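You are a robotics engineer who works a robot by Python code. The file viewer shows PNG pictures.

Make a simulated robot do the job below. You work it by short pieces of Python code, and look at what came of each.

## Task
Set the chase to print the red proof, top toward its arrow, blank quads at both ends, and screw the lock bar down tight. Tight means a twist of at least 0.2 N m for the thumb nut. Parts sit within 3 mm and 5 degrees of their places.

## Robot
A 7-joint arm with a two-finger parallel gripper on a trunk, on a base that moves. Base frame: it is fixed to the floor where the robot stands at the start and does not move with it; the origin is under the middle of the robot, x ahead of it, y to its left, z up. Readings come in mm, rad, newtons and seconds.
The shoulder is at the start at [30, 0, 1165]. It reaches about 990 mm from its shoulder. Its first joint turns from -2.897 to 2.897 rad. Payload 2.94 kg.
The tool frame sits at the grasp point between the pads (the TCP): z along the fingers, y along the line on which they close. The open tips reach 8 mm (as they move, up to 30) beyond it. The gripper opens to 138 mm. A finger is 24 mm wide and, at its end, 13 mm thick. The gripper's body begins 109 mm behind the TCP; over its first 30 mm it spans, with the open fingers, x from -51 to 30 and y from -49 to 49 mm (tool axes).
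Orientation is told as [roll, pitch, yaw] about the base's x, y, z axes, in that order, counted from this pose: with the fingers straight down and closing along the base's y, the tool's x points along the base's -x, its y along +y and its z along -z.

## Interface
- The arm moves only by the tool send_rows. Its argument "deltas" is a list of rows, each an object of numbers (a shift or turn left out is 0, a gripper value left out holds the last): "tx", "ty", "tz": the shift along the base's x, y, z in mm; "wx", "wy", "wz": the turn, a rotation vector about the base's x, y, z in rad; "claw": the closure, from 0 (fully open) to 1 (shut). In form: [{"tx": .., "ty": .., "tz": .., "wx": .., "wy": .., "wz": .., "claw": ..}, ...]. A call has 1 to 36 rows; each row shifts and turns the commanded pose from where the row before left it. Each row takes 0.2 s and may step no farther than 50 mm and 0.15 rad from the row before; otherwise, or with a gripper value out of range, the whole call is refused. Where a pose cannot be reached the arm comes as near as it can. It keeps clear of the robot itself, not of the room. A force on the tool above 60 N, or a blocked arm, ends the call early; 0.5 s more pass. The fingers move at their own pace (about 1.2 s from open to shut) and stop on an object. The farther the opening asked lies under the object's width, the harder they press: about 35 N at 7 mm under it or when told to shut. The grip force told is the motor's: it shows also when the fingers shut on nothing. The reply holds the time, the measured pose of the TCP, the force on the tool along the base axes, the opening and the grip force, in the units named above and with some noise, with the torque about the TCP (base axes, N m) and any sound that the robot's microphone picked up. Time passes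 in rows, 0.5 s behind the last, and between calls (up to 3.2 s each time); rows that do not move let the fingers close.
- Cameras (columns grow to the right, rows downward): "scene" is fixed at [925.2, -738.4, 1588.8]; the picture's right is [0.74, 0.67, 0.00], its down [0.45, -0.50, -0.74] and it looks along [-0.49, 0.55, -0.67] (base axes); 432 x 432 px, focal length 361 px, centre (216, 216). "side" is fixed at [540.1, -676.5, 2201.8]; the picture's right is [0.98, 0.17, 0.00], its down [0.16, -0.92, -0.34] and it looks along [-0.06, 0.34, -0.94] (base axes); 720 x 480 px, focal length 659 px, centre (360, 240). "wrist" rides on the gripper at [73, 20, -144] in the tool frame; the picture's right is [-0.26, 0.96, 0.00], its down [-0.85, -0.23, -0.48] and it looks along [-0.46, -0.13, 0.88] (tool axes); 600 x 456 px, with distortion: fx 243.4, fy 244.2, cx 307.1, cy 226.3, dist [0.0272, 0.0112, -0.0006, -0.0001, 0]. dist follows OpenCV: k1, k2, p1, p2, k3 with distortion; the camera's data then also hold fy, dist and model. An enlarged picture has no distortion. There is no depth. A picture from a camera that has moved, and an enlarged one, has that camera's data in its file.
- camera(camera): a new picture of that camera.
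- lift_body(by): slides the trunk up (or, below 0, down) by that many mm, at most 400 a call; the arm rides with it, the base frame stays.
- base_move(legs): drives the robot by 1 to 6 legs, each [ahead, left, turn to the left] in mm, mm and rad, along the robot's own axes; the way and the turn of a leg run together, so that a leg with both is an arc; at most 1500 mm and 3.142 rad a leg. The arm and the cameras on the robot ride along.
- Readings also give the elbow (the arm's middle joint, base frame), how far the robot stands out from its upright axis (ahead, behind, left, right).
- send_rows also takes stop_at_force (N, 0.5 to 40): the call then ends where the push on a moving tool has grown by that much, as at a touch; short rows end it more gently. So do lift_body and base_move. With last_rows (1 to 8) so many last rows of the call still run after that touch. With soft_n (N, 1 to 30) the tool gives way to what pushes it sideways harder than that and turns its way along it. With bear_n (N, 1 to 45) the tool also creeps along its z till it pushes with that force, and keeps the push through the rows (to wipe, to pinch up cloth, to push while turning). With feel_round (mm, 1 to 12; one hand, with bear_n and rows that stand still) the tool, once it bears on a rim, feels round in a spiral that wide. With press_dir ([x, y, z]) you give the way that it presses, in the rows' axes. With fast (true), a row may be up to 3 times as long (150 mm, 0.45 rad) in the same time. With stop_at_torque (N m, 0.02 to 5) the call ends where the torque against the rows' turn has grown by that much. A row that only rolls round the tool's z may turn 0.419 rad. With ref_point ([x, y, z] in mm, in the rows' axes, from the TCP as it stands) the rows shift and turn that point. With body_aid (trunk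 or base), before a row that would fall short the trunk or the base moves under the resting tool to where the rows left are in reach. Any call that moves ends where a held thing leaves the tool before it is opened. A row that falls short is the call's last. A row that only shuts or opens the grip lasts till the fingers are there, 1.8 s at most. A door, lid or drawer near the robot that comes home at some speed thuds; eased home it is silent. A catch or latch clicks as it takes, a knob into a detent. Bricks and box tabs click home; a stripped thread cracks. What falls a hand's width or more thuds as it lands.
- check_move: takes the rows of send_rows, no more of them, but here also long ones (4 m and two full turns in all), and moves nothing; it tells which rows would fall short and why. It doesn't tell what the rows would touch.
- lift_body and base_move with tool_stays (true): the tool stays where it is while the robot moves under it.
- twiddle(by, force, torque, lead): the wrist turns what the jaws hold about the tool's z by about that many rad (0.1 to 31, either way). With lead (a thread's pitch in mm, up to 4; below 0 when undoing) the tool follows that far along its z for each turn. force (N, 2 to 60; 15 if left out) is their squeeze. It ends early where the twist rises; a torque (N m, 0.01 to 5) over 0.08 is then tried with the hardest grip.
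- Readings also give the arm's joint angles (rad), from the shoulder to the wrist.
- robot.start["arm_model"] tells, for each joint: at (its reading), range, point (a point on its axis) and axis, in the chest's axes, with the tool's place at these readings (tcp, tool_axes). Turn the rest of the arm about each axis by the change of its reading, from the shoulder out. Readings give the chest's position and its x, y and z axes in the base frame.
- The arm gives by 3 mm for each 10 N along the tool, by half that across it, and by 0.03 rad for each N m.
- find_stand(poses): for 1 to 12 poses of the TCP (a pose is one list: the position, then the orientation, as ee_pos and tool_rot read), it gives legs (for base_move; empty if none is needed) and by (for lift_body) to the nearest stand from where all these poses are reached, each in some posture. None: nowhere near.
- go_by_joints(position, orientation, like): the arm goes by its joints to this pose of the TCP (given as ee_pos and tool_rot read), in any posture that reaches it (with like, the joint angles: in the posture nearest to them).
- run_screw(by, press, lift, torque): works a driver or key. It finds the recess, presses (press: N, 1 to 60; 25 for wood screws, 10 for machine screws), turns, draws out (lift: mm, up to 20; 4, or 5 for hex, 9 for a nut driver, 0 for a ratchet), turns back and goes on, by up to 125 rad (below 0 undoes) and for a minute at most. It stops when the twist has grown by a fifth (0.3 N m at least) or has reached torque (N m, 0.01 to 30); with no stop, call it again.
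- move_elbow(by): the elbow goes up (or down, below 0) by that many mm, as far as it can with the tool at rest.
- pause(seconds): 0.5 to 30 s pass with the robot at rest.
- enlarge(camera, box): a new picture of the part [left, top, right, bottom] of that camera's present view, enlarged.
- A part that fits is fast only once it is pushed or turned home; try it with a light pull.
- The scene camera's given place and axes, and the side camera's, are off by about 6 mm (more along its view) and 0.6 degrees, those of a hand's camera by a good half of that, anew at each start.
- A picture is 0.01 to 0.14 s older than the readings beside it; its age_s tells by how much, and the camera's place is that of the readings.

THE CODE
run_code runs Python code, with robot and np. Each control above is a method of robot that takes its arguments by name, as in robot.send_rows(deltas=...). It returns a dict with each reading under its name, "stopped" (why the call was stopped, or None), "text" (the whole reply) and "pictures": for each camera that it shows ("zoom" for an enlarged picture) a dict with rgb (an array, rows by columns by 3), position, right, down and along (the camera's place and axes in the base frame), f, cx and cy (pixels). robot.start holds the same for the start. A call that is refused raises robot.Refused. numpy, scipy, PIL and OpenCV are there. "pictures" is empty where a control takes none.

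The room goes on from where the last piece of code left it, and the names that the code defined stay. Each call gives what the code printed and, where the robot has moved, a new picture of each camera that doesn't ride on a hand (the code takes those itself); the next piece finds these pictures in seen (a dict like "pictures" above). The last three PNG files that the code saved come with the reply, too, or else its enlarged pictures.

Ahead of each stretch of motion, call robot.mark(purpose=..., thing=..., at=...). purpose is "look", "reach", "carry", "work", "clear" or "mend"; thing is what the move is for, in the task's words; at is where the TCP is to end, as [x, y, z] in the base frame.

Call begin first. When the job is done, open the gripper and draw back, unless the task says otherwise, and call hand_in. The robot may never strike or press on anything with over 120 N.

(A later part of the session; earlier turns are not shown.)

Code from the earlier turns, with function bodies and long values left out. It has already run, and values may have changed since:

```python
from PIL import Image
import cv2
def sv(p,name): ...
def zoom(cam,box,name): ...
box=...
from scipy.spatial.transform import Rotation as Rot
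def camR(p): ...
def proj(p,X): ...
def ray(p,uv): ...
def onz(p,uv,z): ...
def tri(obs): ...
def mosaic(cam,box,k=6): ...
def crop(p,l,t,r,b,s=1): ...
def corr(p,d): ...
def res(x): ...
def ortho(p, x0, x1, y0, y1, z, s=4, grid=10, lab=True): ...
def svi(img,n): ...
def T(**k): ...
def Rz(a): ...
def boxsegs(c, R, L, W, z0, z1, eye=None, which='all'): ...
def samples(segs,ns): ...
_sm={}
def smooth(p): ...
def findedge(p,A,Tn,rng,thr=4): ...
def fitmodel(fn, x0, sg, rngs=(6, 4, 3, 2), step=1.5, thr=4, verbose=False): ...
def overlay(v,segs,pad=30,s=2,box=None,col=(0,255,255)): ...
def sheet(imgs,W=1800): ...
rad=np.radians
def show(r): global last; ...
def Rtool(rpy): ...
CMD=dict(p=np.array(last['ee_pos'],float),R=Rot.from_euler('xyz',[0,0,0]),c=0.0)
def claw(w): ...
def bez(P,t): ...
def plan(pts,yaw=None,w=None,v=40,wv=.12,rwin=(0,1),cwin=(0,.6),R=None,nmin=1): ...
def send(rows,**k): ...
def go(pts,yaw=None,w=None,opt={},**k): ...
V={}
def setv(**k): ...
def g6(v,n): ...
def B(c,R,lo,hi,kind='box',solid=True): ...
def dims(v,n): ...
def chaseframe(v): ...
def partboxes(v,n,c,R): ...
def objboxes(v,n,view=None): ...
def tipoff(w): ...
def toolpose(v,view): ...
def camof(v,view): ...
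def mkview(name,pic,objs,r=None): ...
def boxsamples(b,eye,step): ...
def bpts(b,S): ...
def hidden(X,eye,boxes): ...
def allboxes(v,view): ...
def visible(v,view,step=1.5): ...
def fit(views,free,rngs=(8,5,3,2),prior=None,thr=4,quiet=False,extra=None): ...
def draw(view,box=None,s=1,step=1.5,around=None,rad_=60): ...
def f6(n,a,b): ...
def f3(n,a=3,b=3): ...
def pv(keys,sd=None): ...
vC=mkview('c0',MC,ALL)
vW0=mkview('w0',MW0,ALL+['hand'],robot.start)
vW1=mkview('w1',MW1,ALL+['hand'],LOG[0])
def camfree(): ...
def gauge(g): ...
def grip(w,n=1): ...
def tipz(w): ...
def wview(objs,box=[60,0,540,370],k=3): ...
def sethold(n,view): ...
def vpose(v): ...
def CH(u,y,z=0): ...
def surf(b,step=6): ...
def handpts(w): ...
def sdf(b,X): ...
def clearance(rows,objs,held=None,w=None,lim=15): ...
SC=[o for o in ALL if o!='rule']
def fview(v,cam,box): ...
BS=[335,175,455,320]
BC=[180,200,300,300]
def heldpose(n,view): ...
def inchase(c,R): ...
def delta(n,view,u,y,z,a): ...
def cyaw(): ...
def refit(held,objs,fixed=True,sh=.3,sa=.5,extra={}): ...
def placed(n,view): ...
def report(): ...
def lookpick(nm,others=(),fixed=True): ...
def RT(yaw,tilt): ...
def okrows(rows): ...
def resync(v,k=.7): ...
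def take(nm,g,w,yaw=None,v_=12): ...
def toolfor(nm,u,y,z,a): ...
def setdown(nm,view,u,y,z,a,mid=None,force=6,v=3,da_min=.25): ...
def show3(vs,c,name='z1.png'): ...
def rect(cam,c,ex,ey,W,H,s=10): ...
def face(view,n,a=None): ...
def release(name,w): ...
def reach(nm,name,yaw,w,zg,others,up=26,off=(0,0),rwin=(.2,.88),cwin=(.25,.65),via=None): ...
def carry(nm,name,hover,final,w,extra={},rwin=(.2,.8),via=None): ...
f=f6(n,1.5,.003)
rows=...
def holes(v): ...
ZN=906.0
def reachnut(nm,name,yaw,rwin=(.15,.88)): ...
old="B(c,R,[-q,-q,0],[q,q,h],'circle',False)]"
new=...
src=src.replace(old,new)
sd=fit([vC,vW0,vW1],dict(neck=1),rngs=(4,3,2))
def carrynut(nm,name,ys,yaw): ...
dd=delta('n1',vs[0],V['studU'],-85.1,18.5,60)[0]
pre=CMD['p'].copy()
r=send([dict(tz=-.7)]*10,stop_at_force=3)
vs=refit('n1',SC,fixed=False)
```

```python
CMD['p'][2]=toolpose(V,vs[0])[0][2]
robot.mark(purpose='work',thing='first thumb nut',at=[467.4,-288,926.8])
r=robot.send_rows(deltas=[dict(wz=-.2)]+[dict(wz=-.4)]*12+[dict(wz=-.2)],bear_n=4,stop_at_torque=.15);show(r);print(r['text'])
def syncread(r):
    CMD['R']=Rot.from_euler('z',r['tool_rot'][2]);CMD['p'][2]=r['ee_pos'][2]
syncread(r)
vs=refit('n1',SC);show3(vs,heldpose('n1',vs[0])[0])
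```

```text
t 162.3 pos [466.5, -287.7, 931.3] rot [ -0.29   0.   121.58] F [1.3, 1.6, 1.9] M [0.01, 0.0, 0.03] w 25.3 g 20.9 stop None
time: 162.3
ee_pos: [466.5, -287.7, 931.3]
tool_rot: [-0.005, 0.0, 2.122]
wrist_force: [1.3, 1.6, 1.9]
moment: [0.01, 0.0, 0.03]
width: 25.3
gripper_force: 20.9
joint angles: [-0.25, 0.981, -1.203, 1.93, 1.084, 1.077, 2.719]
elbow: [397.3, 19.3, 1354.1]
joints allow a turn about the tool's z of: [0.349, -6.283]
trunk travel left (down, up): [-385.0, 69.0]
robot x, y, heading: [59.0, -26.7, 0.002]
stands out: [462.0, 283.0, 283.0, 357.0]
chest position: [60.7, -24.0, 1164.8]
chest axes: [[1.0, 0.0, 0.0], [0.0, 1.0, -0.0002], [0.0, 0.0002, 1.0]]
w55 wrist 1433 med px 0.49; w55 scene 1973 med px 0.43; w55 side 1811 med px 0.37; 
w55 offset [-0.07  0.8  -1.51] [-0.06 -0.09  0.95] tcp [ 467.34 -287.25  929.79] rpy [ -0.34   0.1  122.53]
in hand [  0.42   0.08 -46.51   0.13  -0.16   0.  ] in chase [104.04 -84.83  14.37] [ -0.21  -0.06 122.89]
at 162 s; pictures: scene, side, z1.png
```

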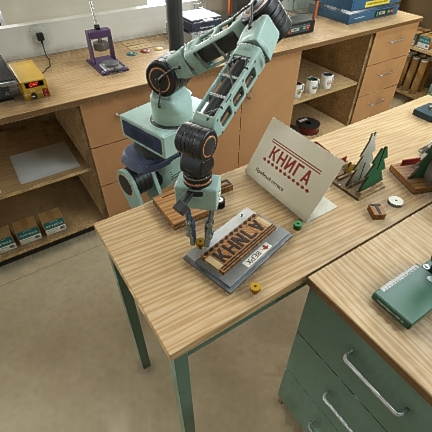

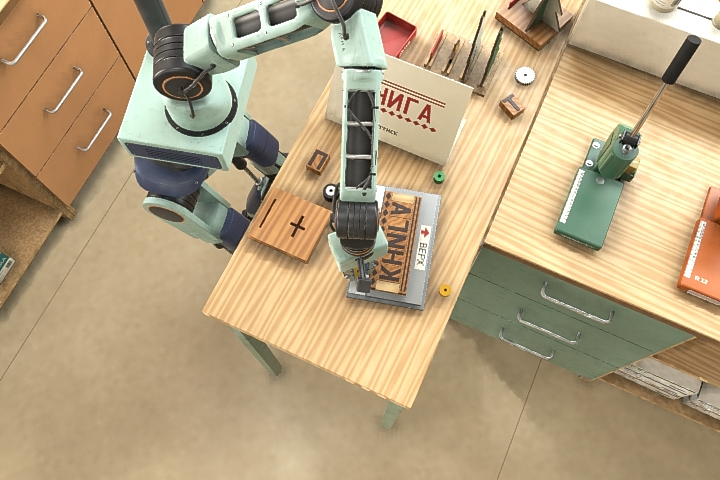

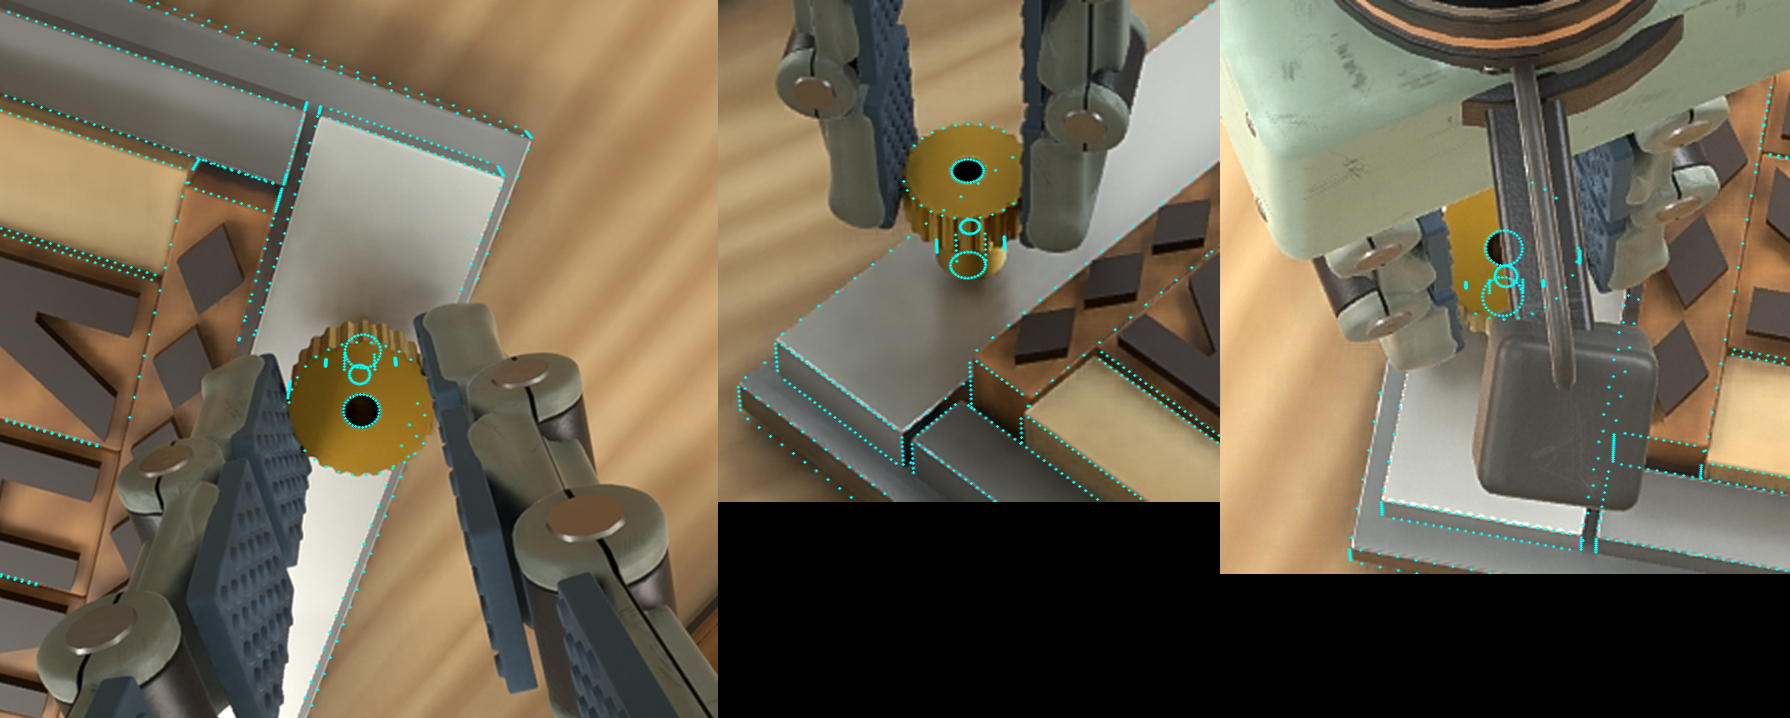

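```python
r=robot.twiddle(by=26,force=18,torque=.35,lead=1.0);show(r);print(r['text'])
syncread(r)
def seatnut(nm,ys):
    c=CH(V['studU'],ys,0);k=nm+'@c'
    if k not in SC:V.update({k+'.x':c[0],k+'.y':c[1],k+'.a':0.,k+'.z':11.4});SC.append(k)
    v=wview(SC);n=v['name']+'.';vs=[v,fview(v,'scene',BC),fview(v,'side',BS)]
    fit([v],f6(n,1.5,.01),rngs=(12,8,5,3),quiet=True)
    sd=fit(vs,{**f6(n,1.5,.003),k+'.z':2,k+'.x':.2,k+'.y':.2},rngs=(6,4,3,2));vpose(v);print(k,inchase(objboxes(V,k)[0]['c'],np.eye(3))[0],sd[k+'.z'])
    show3(vs,c+[0,0,20]);return vs
vs=seatnut('n1',-85.1)
```

```text
t 220.0 pos [468.0, -287.6, 927.5] rot [ -0.4    0.4  -97.92] F [0.1, 0.3, 0.4] M [-0.01, 0.01, 0.01] w 38.1 g 0.1 stop the twist at the wrist rose to the torque asked for
time: 220.0
ee_pos: [468.0, -287.6, 927.5]
tool_rot: [-0.007, 0.007, -1.709]
wrist_force: [0.1, 0.3, 0.4]
mean force: [0.13, -0.23, -0.42]
moment: [-0.01, 0.01, 0.01]
width: 38.1
gripper_force: 0.1
joint angles: [0.244, 0.6, -0.459, 1.92, 0.393, 0.719, 0.771]
elbow: [309.6, -96.7, 1443.7]
trunk travel left (down, up): [-385.0, 69.0]
robot x, y, heading: [59.0, -26.7, 0.002]
stands out: [460.0, 283.0, 283.0, 319.0]
chest position: [60.7, -24.2, 1164.8]
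chest axes: [[1.0, 0.0, 0.0], [0.0, 1.0, 0.0], [0.0, 0.0, 1.0]]
fingers rolled: 20.49
strokes: 10
stopped: the twist at the wrist rose to the torque asked for
w56 wrist 1006 med px 0.44; w56 scene 1909 med px 0.42; w56 side 1747 med px 0.35; 
w56 offset [ 0.12  0.63 -0.15] [-0.02 -0.04  0.01] tcp [ 467.53 -287.43  927.35] rpy [ -0.36   0.39 -97.91]
n1@c [103.88 -85.06  11.57] 0.2426172675475911
at 220 s; pictures: scene, side, z1.png
```

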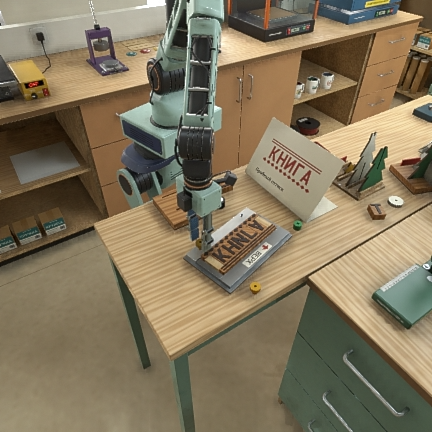

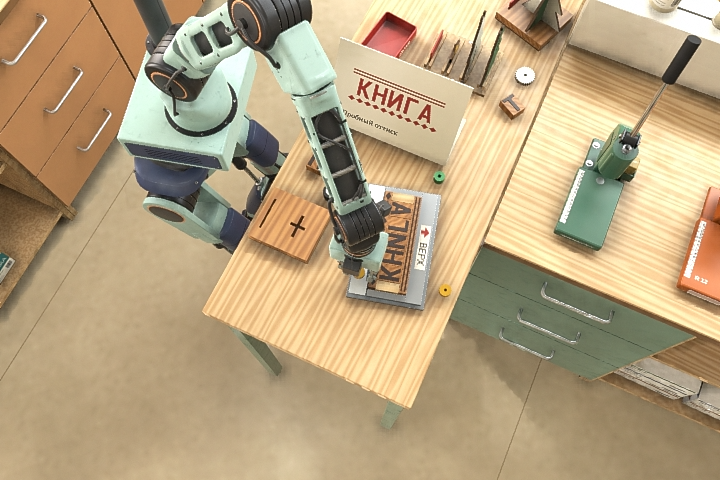

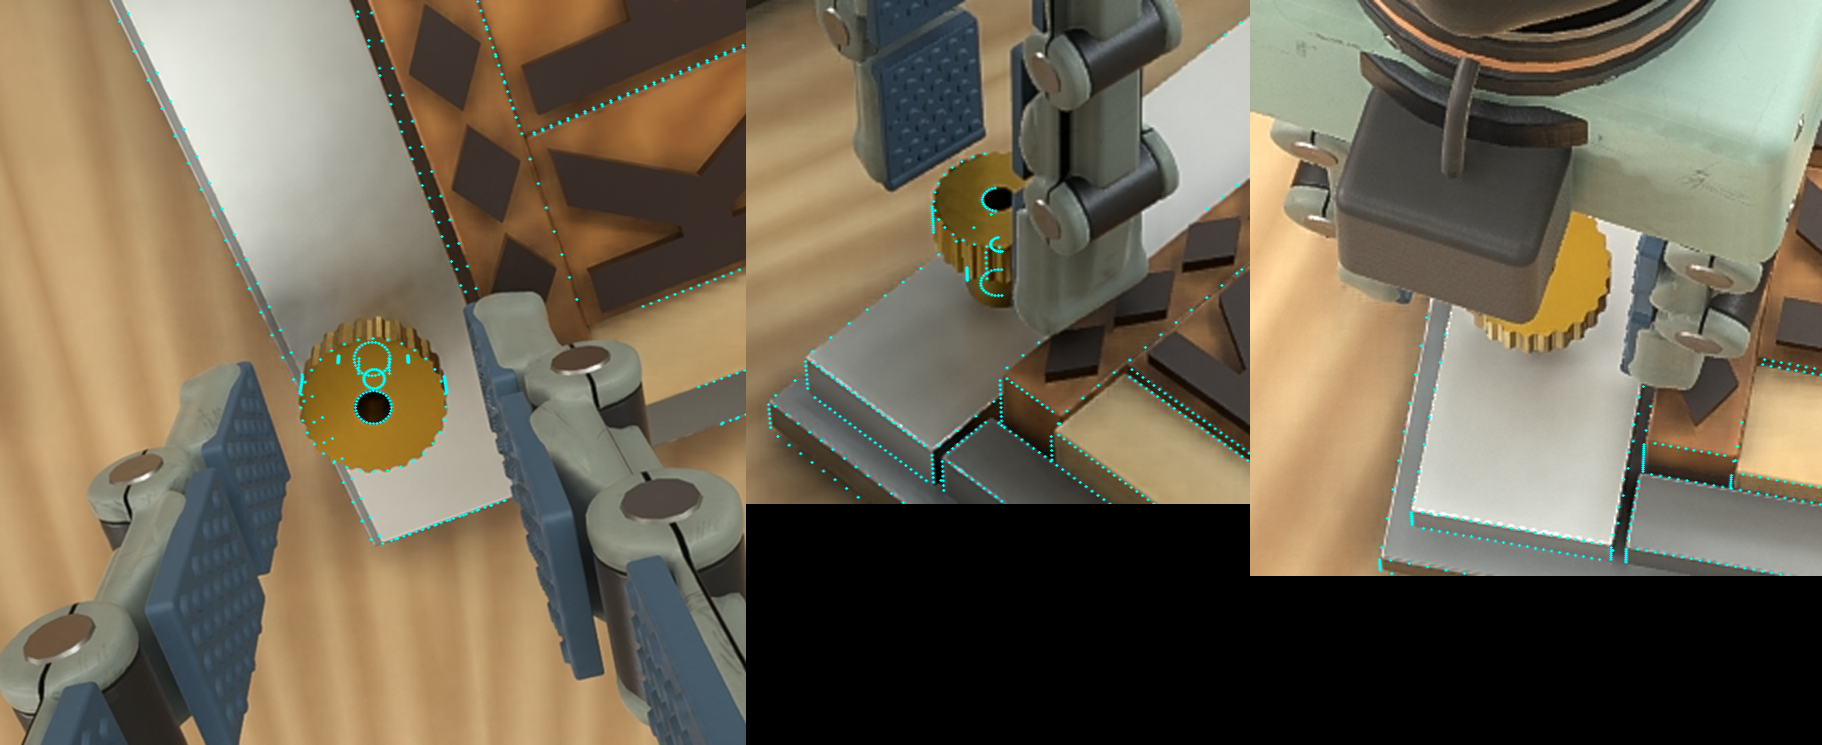

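```python
CMD['p']=toolpose(V,vs[0])[0]
vs=reachnut('n2','second thumb nut',-20,rwin=(.18,.9))
```

```text
clearance (18 rows): {('hand', 'ch'): (10.6, 0), ('hand', 'dia@c'): (6.2, 0), ('hand', 'n1@c'): (-4.0, 0)}
t 224.0 pos [649.8, -289.4, 929.8] rot [ -0.46   0.57 -20.17] F [-0.4, 0.8, 0.6] M [-0.01, -0.01, 0.0] w 38.1 g 0.1 stop None
   cmd [ 650.04 -288.25  928.  ] [  0.   0. -20.] err [-0.24 -1.15  1.8 ] q [0.358, 0.922, -0.143, 1.211, 0.124, 1.026, -0.159]
["joints allow a turn about the tool's z of: [3.665, -3.316]"]
w57 wrist 665 med px 0.35; w57 scene 1100 med px 0.36; w57 side 2082 med px 0.33; 
w57 offset [ 0.35 -0.75  1.14] [ 0.07 -0.1   0.03] tcp [ 650.39 -289.01  929.14] rpy [ -0.36   0.51 -20.14]
n2.x 650.20(0.12), n2.y -288.23(0.11), n2.a 0.00(1.00)
  rule@c  u 8.30 y -0.23 z 0.89 a -89.92
  q1@c    u 40.81 y -101.13 z 0.65 a 0.09
  q2@c    u 40.53 y 101.53 z 0.80 a -0.15
  N@c     u 40.55 y -0.79 z 0.65 a 0.09
  H@c     u 40.59 y -36.98 z 0.65 a -0.05
  K@c     u 40.65 y -73.01 z 0.65 a -0.10
  L@c     u 40.59 y 35.67 z 0.83 a 0.01
  A@c     u 40.45 y 72.37 z 0.80 a 0.06
  dia@c   u 72.48 y 0.86 z 0.89 a -89.98
  bar@c   u 100.78 y -0.43 z 0.64 a -89.99
  n1@c    u 103.88 y -85.06 z 11.57 a 0.36
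at 224 s; pictures: scene, side, z1.png
```

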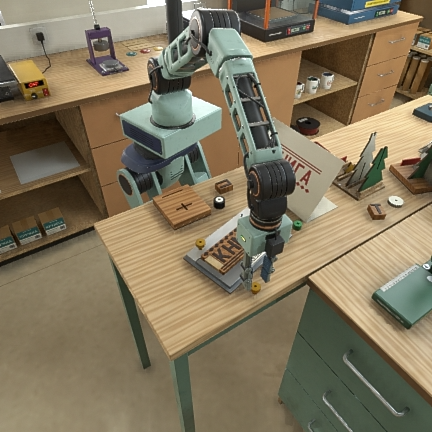

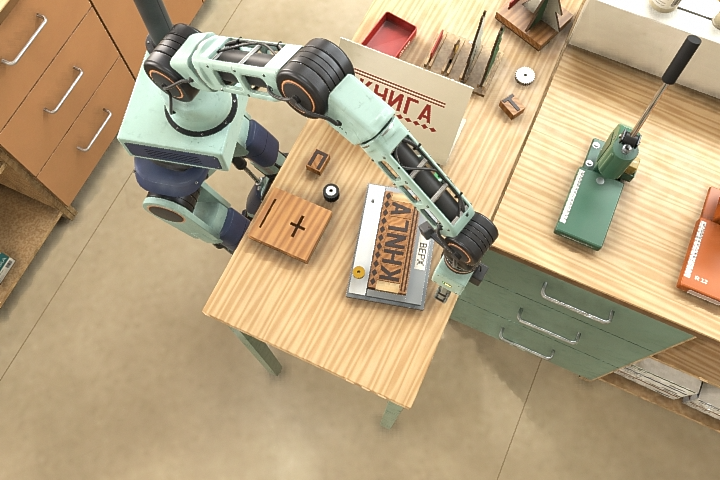

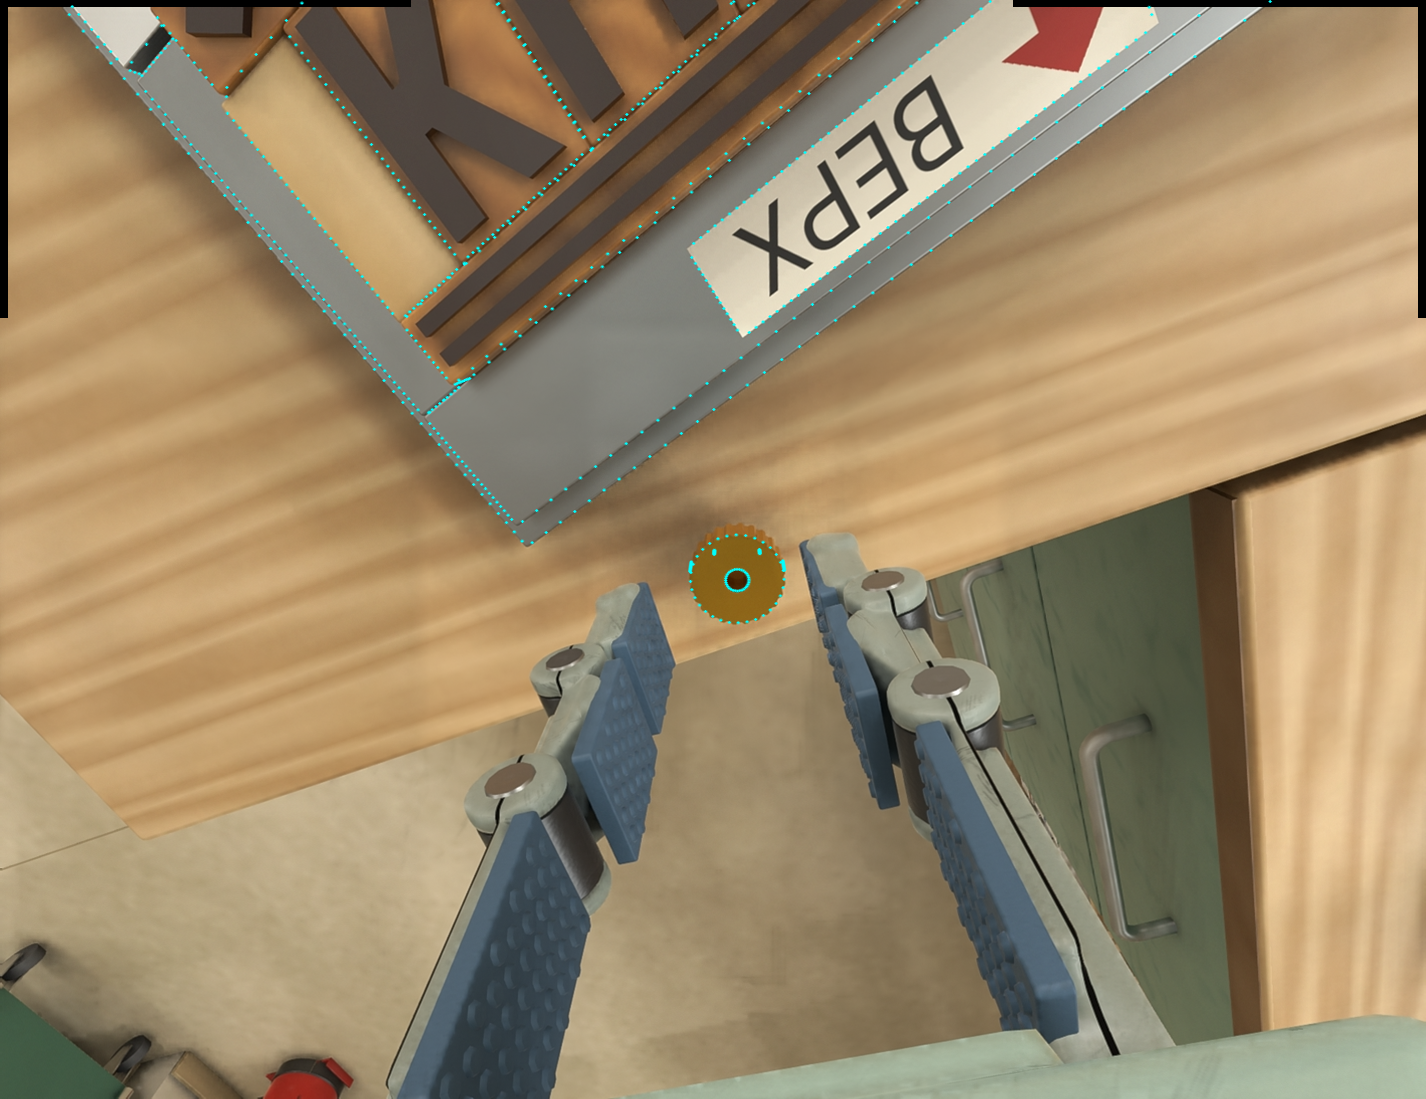

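```python
import glob
fs=sorted(glob.glob('*_zoom.png'),key=lambda s:int(s.split('_')[0]));print(fs[-32:])
sides=[f for f in fs if Image.open(f).size==(720,480)][-4:];print(sides)
A_=np.array(Image.open(sides[1]).convert('RGB'));B_=np.array(Image.open(sides[3]).convert('RGB'))
box=(slice(140,260),slice(90,210))
svi(np.hstack([cv2.resize(a[box],None,fx=7,fy=7,interpolation=cv2.INTER_CUBIC) for a in(A_,B_)]),'z1.png')
keep=dict(V);f=f3('ch',1,.5)
for o in SC:
    if '@c' in o:f.update(f3(o,1,.5))
sd=fit(vs[1:],f,rngs=(3,2));pv(f3('ch'),sd);print([keep[k] for k in f3('ch')]);report()
V.update(keep)
sv(vs[2]['pic'],'z2.png')
```

```text
[]
[]
Traceback (most recent call last):
  File "code67", line 5, in <module>
    A_=np.array(Image.open(sides[1]).convert('RGB'));B_=np.array(Image.open(sides[3]).convert('RGB'))
                           ~~~~~^^^
IndexError: list index out of range
at 224 s; pictures: none, as the robot has not moved
```

```python
keep=dict(V);f=f3('ch',1,.5)
for o in SC:
    if '@c' in o:f.update(f3(o,1,.5))
f['n1@c.z']=1
sd=fit(vs[1:],f,rngs=(3,2));pv(f3('ch'),sd);print([keep[k] for k in f3('ch')]);report()
V.update(keep)
sv(vs[2]['pic'],'z2.png')
print([round(q['claw'],2) for q in rows][:3])
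```

```text
w57 scene 1123 med px 0.31; w57 side 2070 med px 0.26; 
ch.x 571.93(0.04), ch.y -202.77(0.04), ch.a -0.38(0.03)
[571.8882493263912, -202.67901975758895, -0.35700390193620074]
  rule@c  u 8.25 y -0.16 z 0.89 a -89.88
  q1@c    u 40.56 y -100.92 z 0.65 a 0.07
  q2@c    u 40.54 y 101.86 z 0.80 a -0.05
  N@c     u 40.50 y -0.66 z 0.65 a 0.04
  H@c     u 40.45 y -36.77 z 0.65 a -0.03
  K@c     u 40.39 y -72.79 z 0.65 a -0.05
  L@c     u 40.47 y 35.84 z 0.83 a 0.04
  A@c     u 40.53 y 72.46 z 0.80 a 0.12
  dia@c   u 72.33 y 1.06 z 0.89 a -89.93
  bar@c   u 100.81 y -0.38 z 0.64 a -89.97
  n1@c    u 103.83 y -85.04 z 11.67 a 0.38
[0.8, 0.8, 0.8]
at 224 s; pictures: z2.png
```

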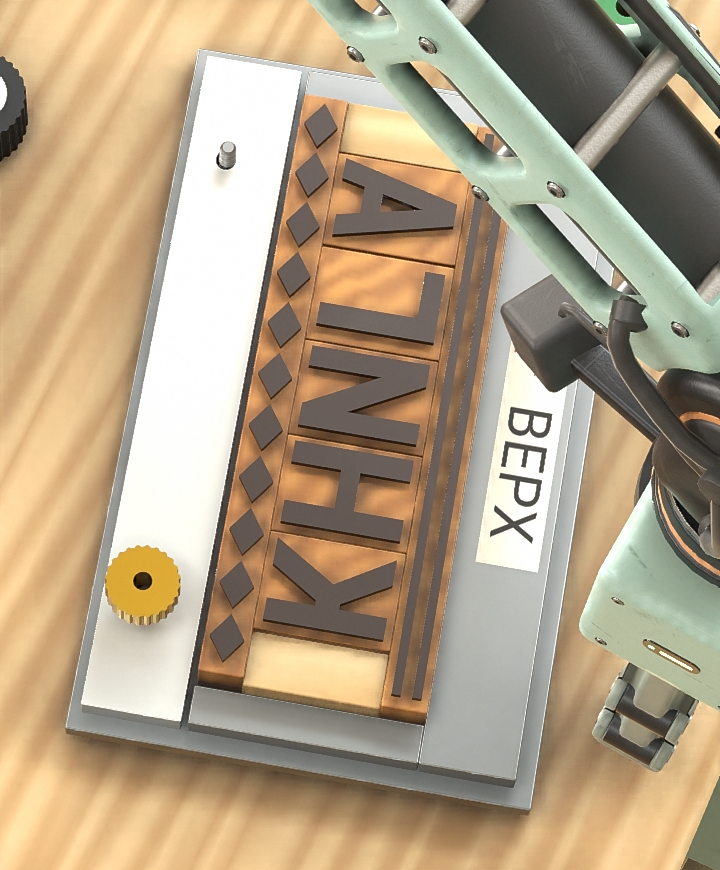

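```python
cands=[a for a,b in _sm.values() if a.shape==vs[2]['pic']['rgb'].shape];print(len(cands))
A_,B_=cands[-2],cands[-1]
cam=camof(V,vs[2]);c=objboxes(V,'n1@c')[0]['c']+[0,0,V['nH']]
th=np.radians(np.arange(-180,180,.25));out=[]
for im in(A_,B_):
    rr=np.arange(10,17,.05)
    X=c+np.stack([rr[:,None]*np.cos(th),rr[:,None]*np.sin(th),0*rr[:,None]*th],-1);uv=proj(cam,X).astype(np.float32)
    out.append(cv2.remap(im,uv[...,0],uv[...,1],cv2.INTER_CUBIC))
sel=(th>rad(-30))&(th<rad(30))
for o in out:
    s=o[45:68,sel,2].astype(float).mean(0);s-=np.polyval(np.polyfit(th[sel],s,2),th[sel]);z=(s*np.exp(-24j*th[sel])).mean();print('tooth phase deg',np.degrees(np.angle(z))/24,abs(z))
box=(slice(525,645),slice(85,205))
svi(sheet([cv2.resize(a[box],None,fx=6,fy=6,interpolation=cv2.INTER_CUBIC) for a in(A_,B_)]+out,1440),'z1.png')
```

```text
4
tooth phase deg -4.946072925162991 4.509347471925957
tooth phase deg -4.914920610903945 5.7155767541165545
at 224 s; pictures: z1.png
```

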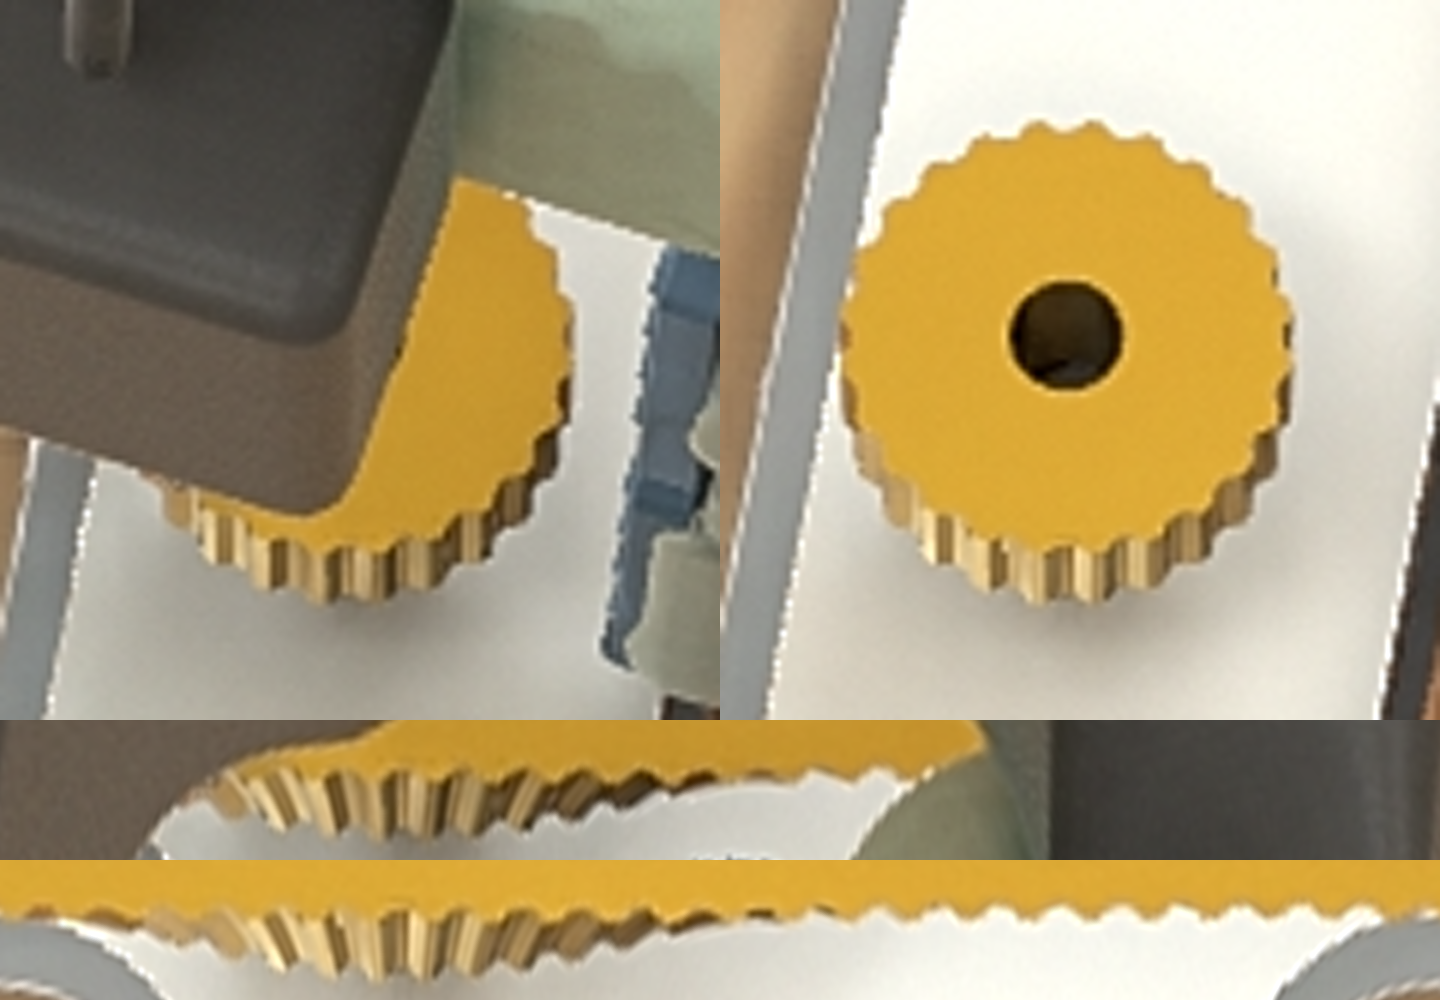

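```python
NUT1_IMG=B_
CMD['R']=Rot.from_euler('xyz',[-.36,.4,-20.1],degrees=True)
vg=take('n2',[V['n2.x'],V['n2.y'],ZN],20,yaw=-20)
vs=carrynut('n2','second thumb nut',85.1,80)
```

```text
t 226.1 pos [648.7, -289.1, 906.2] rot [ -0.29  -0.11 -19.71] F [0.5, -0.1, 0.4] M [-0.03, -0.01, 0.01] w 24.9 g 20.7 stop None
   cmd [ 650.2  -288.23  906.  ] [  0.   0. -20.] err [-1.5  -0.87  0.2 ] q [0.363, 0.944, -0.134, 1.237, 0.129, 0.967, -0.171]
['mean force: [-0.1, 0.15, 0.02]', "joints allow a turn about the tool's z of: [3.665, -3.316]"]
w58 wrist 575 med px 0.33; 
w58 offset [0.24 0.15 0.86] [ 0.11 -0.12  0.04] tcp [ 650.44 -288.09  906.86] rpy [ -0.14  -0.19 -19.67]
n2.x 650.45(0.15), n2.y -288.26(0.15), n2.a 0.00(1.50)
hold n2 [ -0.09  -0.04 -47.15   0.2    0.13  19.67]
clearance (22 rows): {}
t 230.8 pos [467.0, -117.2, 943.8] rot [-0.06 -0.23 79.58] F [-0.7, -0.1, 0.1] M [0.01, 0.0, 0.0] w 24.9 g 20.3 stop None
   cmd [ 468.66 -116.84  943.56] [ 0.    0.   79.64] err [-1.66 -0.36  0.24] q [0.485, 0.389, 0.276, 2.171, -0.178, 0.6, -1.471]
["joints allow a turn about the tool's z of: [5.585, -2.269]"]
w59 wrist 1456 med px 0.40; w59 scene 1975 med px 0.43; w59 side 2190 med px 0.31; 
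w59 offset [-0.54  0.33 -0.01] [ 0.09 -0.04  0.11] tcp [ 468.12 -116.51  943.55] rpy [-0.08 -0.33 79.7 ]
in hand [ -0.11   0.09 -46.92   0.01   0.14   0.  ] in chase [104.29  85.68  27.72] [-0.07 -0.18 80.05]
at 231 s; pictures: scene, side, z1.png
```

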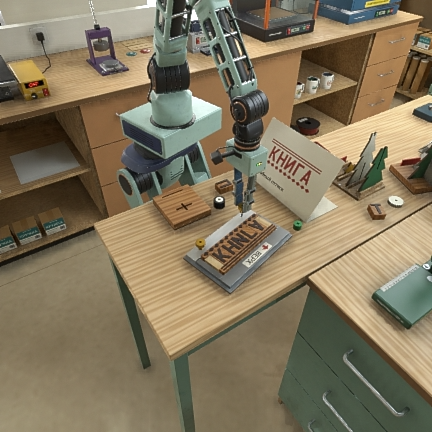

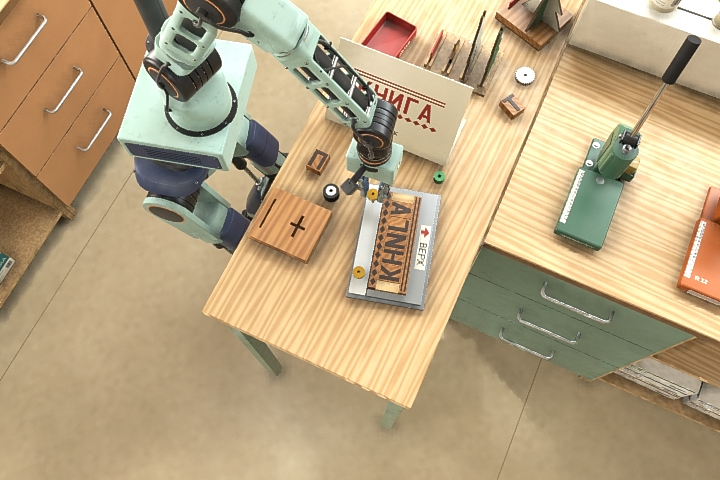

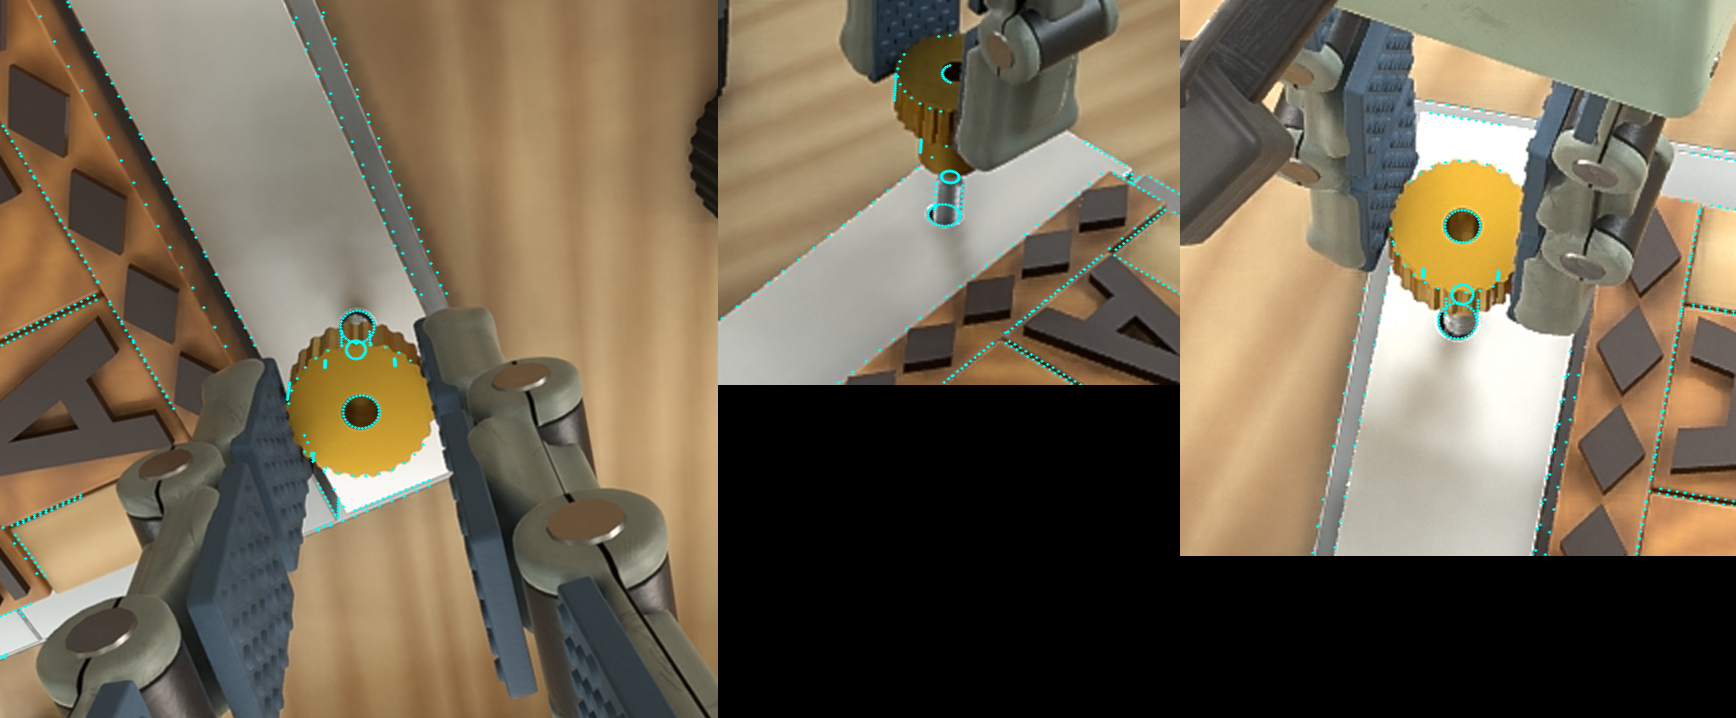

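```python
def syncread(r):
    CMD['R']=Rot.from_euler('z',r['tool_rot'][2]);CMD['p'][2]=r['ee_pos'][2]
    if r['gripper_force']<3:CMD['c']=claw(r['width'])
pre=CMD['p'].copy();dd=delta('n2',vs[0],V['studU'],85.1,13,80)[0]
r=setdown('n2',vs[0],V['studU'],85.1,13,80.05,mid=[(V['studU'],85.1,26),(V['studU'],85.1,24)],v=1.3,force=3)
CMD['p'][:2]=(pre+dd)[:2]
vs=refit('n2',SC,fixed=False);q,e=inchase(*heldpose('n2',vs[0]))
if 14<q[2]<16.5:
    robot.mark(purpose='work',thing='second thumb nut',at=list(CH(V['studU'],85.1,11.6+46.9)))
    r=robot.send_rows(deltas=[dict(wz=-.2)]+[dict(wz=-.4)]*9+[dict(wz=-.2)],bear_n=4,stop_at_torque=.15);show(r);syncread(r)
    vs=refit('n2',SC);show3(vs,heldpose('n2',vs[0])[0])
```

```text
delta [  0.55  -0.58 -14.72] 0
STOPPED; planned [ 469.21 -117.42  928.85]
time: 234.1
ee_pos: [469.4, -118.5, 932.1]
tool_rot: [0.001, -0.004, 1.389]
wrist_force: [-1.6, 1.2, 0.0]
moment: [0.02, 0.05, -0.01]
width: 24.9
gripper_force: 20.4
joint angles: [0.476, 0.419, 0.265, 2.175, -0.194, 0.569, -1.461]
elbow: [249.8, -98.5, 1479.6]
joints allow a turn about the tool's z of: [5.585, -2.269]
trunk travel left (down, up): [-385.0, 69.0]
robot x, y, heading: [59.0, -26.7, 0.002]
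stands out: [459.0, 283.0, 283.0, 283.0]
chest position: [60.6, -24.1, 1164.8]
chest axes: [[1.0, 0.0, 0.0001], [0.0, 1.0, -0.0001], [-0.0001, 0.0001, 1.0]]
stopped in row 14: the force on the tool changed by as much as was asked; the commanded pose now lies on the row's line, as far along as the tool got
t 234.1 pos [469.4, -118.5, 932.1] rot [ 0.06 -0.23 79.58] F [-1.6, 1.2, 0.0] M [0.02, 0.05, -0.01] w 24.9 g 20.4 stop stopped in row 14: the force on the tool changed by as much as was asked; the commanded pose now lies on the row's line, as far along as the tool got
   cmd [ 469.4 -118.5  932.1] [ 0.    0.   79.64] err [0. 0. 0.] q [0.476, 0.419, 0.265, 2.175, -0.194, 0.569, -1.461]
["joints allow a turn about the tool's z of: [5.585, -2.269]", "stopped in row 14: the force on the tool changed by as much as was asked; the commanded pose now lies on the row's line, as far along as the tool got"]
w60 wrist 1321 med px 0.41; 
w60 offset [-0.52  0.62 -1.19] [ 0.03 -0.12  0.1 ] tcp [ 468.69 -116.8   930.91] rpy [-0.06 -0.28 79.69]
in hand [ -0.14   0.03 -46.93   0.05   0.11  -0.  ] in chase [103.7   85.32  15.08] [-0.   -0.17 80.04]
t 237.0 pos [468.2, -117.3, 929.3] rot [   0.      0.   -149.66] F [-1.9, -0.2, 5.2] M [0.0, 0.01, 0.05] w 24.9 g 21.3 stop None
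w61 wrist 1503 med px 0.39; w61 scene 1883 med px 0.43; w61 side 2075 med px 0.31; 
w61 offset [-0.81  0.33  0.96] [0.19 0.02 0.53] tcp [ 468.39 -117.09  930.26] rpy [  -0.18    0.08 -149.13]
in hand [ -0.21   0.02 -46.84   0.07   0.03  -0.  ] in chase [103.86  85.19  14.52] [  -0.11    0.11 -148.77]
at 237 s; pictures: scene, side, z1.png
```

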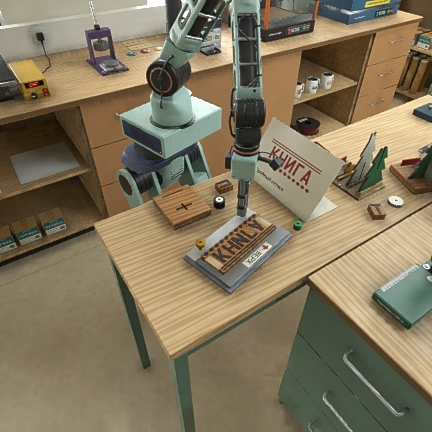

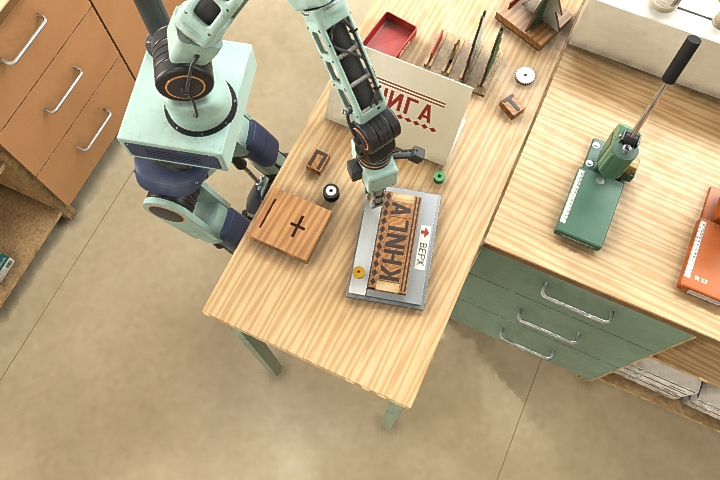

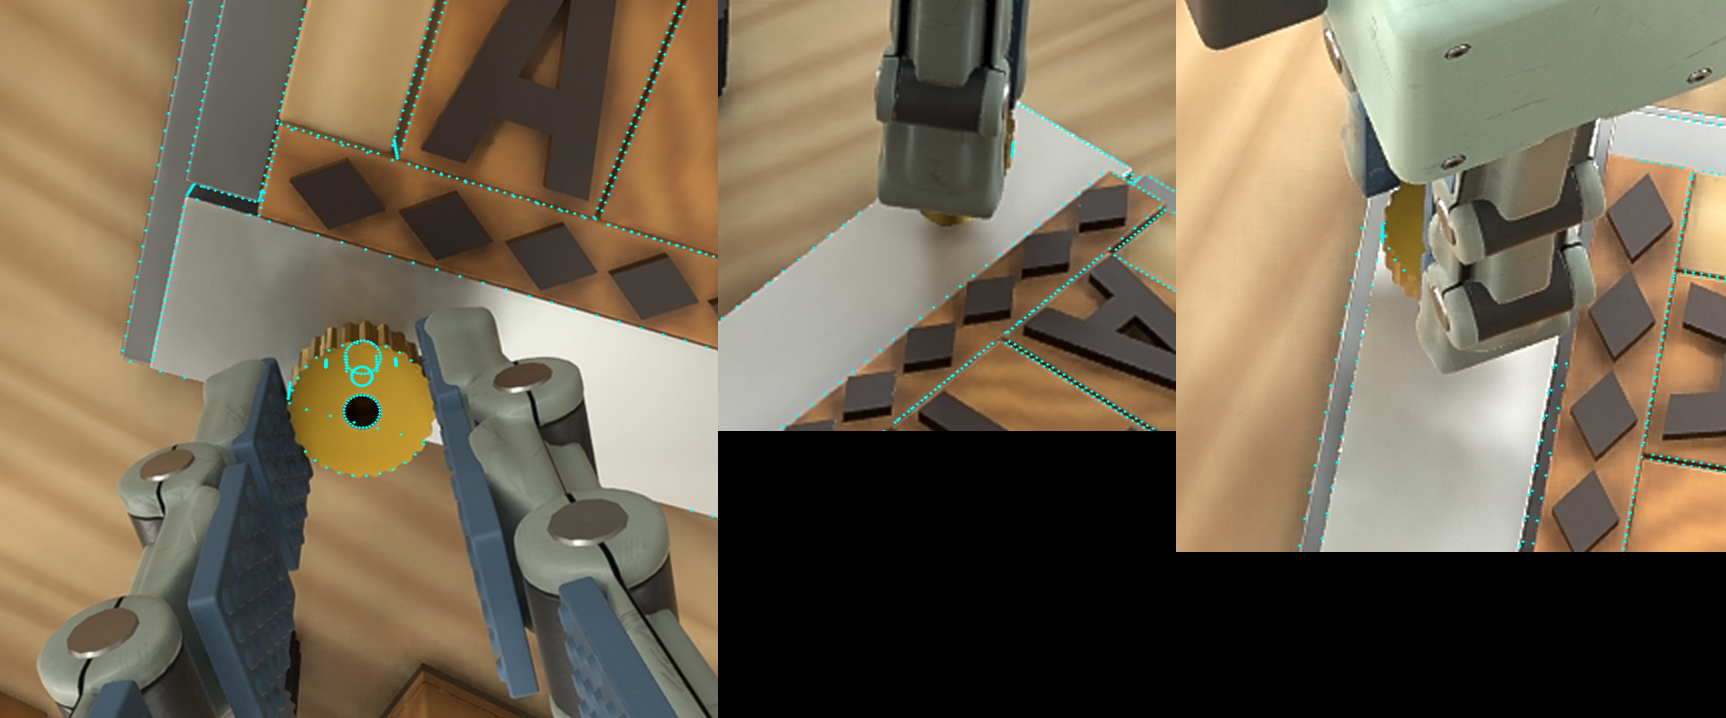

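```python
r=robot.twiddle(by=26,force=18,torque=.35,lead=1.0);show(r);print(r['text'])
syncread(r)
vs=seatnut('n2',85.1);vn2=vs;print(CMD['c'])
```

```text
t 293.8 pos [468.7, -117.3, 925.4] rot [ -0.63   0.4  -83.37] F [-0.8, -0.2, -0.7] M [0.03, 0.0, -0.01] w 39.0 g 0.0 stop the twist at the wrist rose to the torque asked for
time: 293.8
ee_pos: [468.7, -117.3, 925.4]
tool_rot: [-0.011, 0.007, -1.455]
wrist_force: [-0.8, -0.2, -0.7]
mean force: [0.07, 0.2, -0.39]
moment: [0.03, 0.0, -0.01]
width: 39.0
gripper_force: 0.0
joint angles: [-0.096, 0.457, -0.389, 2.162, 0.311, 0.588, 0.935]
elbow: [275.2, -20.8, 1474.9]
trunk travel left (down, up): [-385.0, 69.0]
robot x, y, heading: [59.0, -26.7, 0.002]
stands out: [465.0, 283.0, 283.0, 283.0]
chest position: [60.7, -24.2, 1164.8]
chest axes: [[1.0, 0.0, 0.0], [0.0, 1.0, 0.0], [0.0, 0.0, 1.0]]
fingers rolled: 21.764
strokes: 10
stopped: the twist at the wrist rose to the torque asked for
w62 wrist 1507 med px 0.33; w62 scene 1998 med px 0.42; w62 side 2090 med px 0.31; 
w62 offset [-0.4   0.26 -0.26] [-0.03  0.03 -0.03] tcp [ 468.81 -117.16  925.14] rpy [ -0.66   0.37 -83.4 ]
n2@c [103.81  85.1   11.63] 0.161086526837552
0.7173913043478262
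at 294 s; pictures: scene, side, z1.png
```

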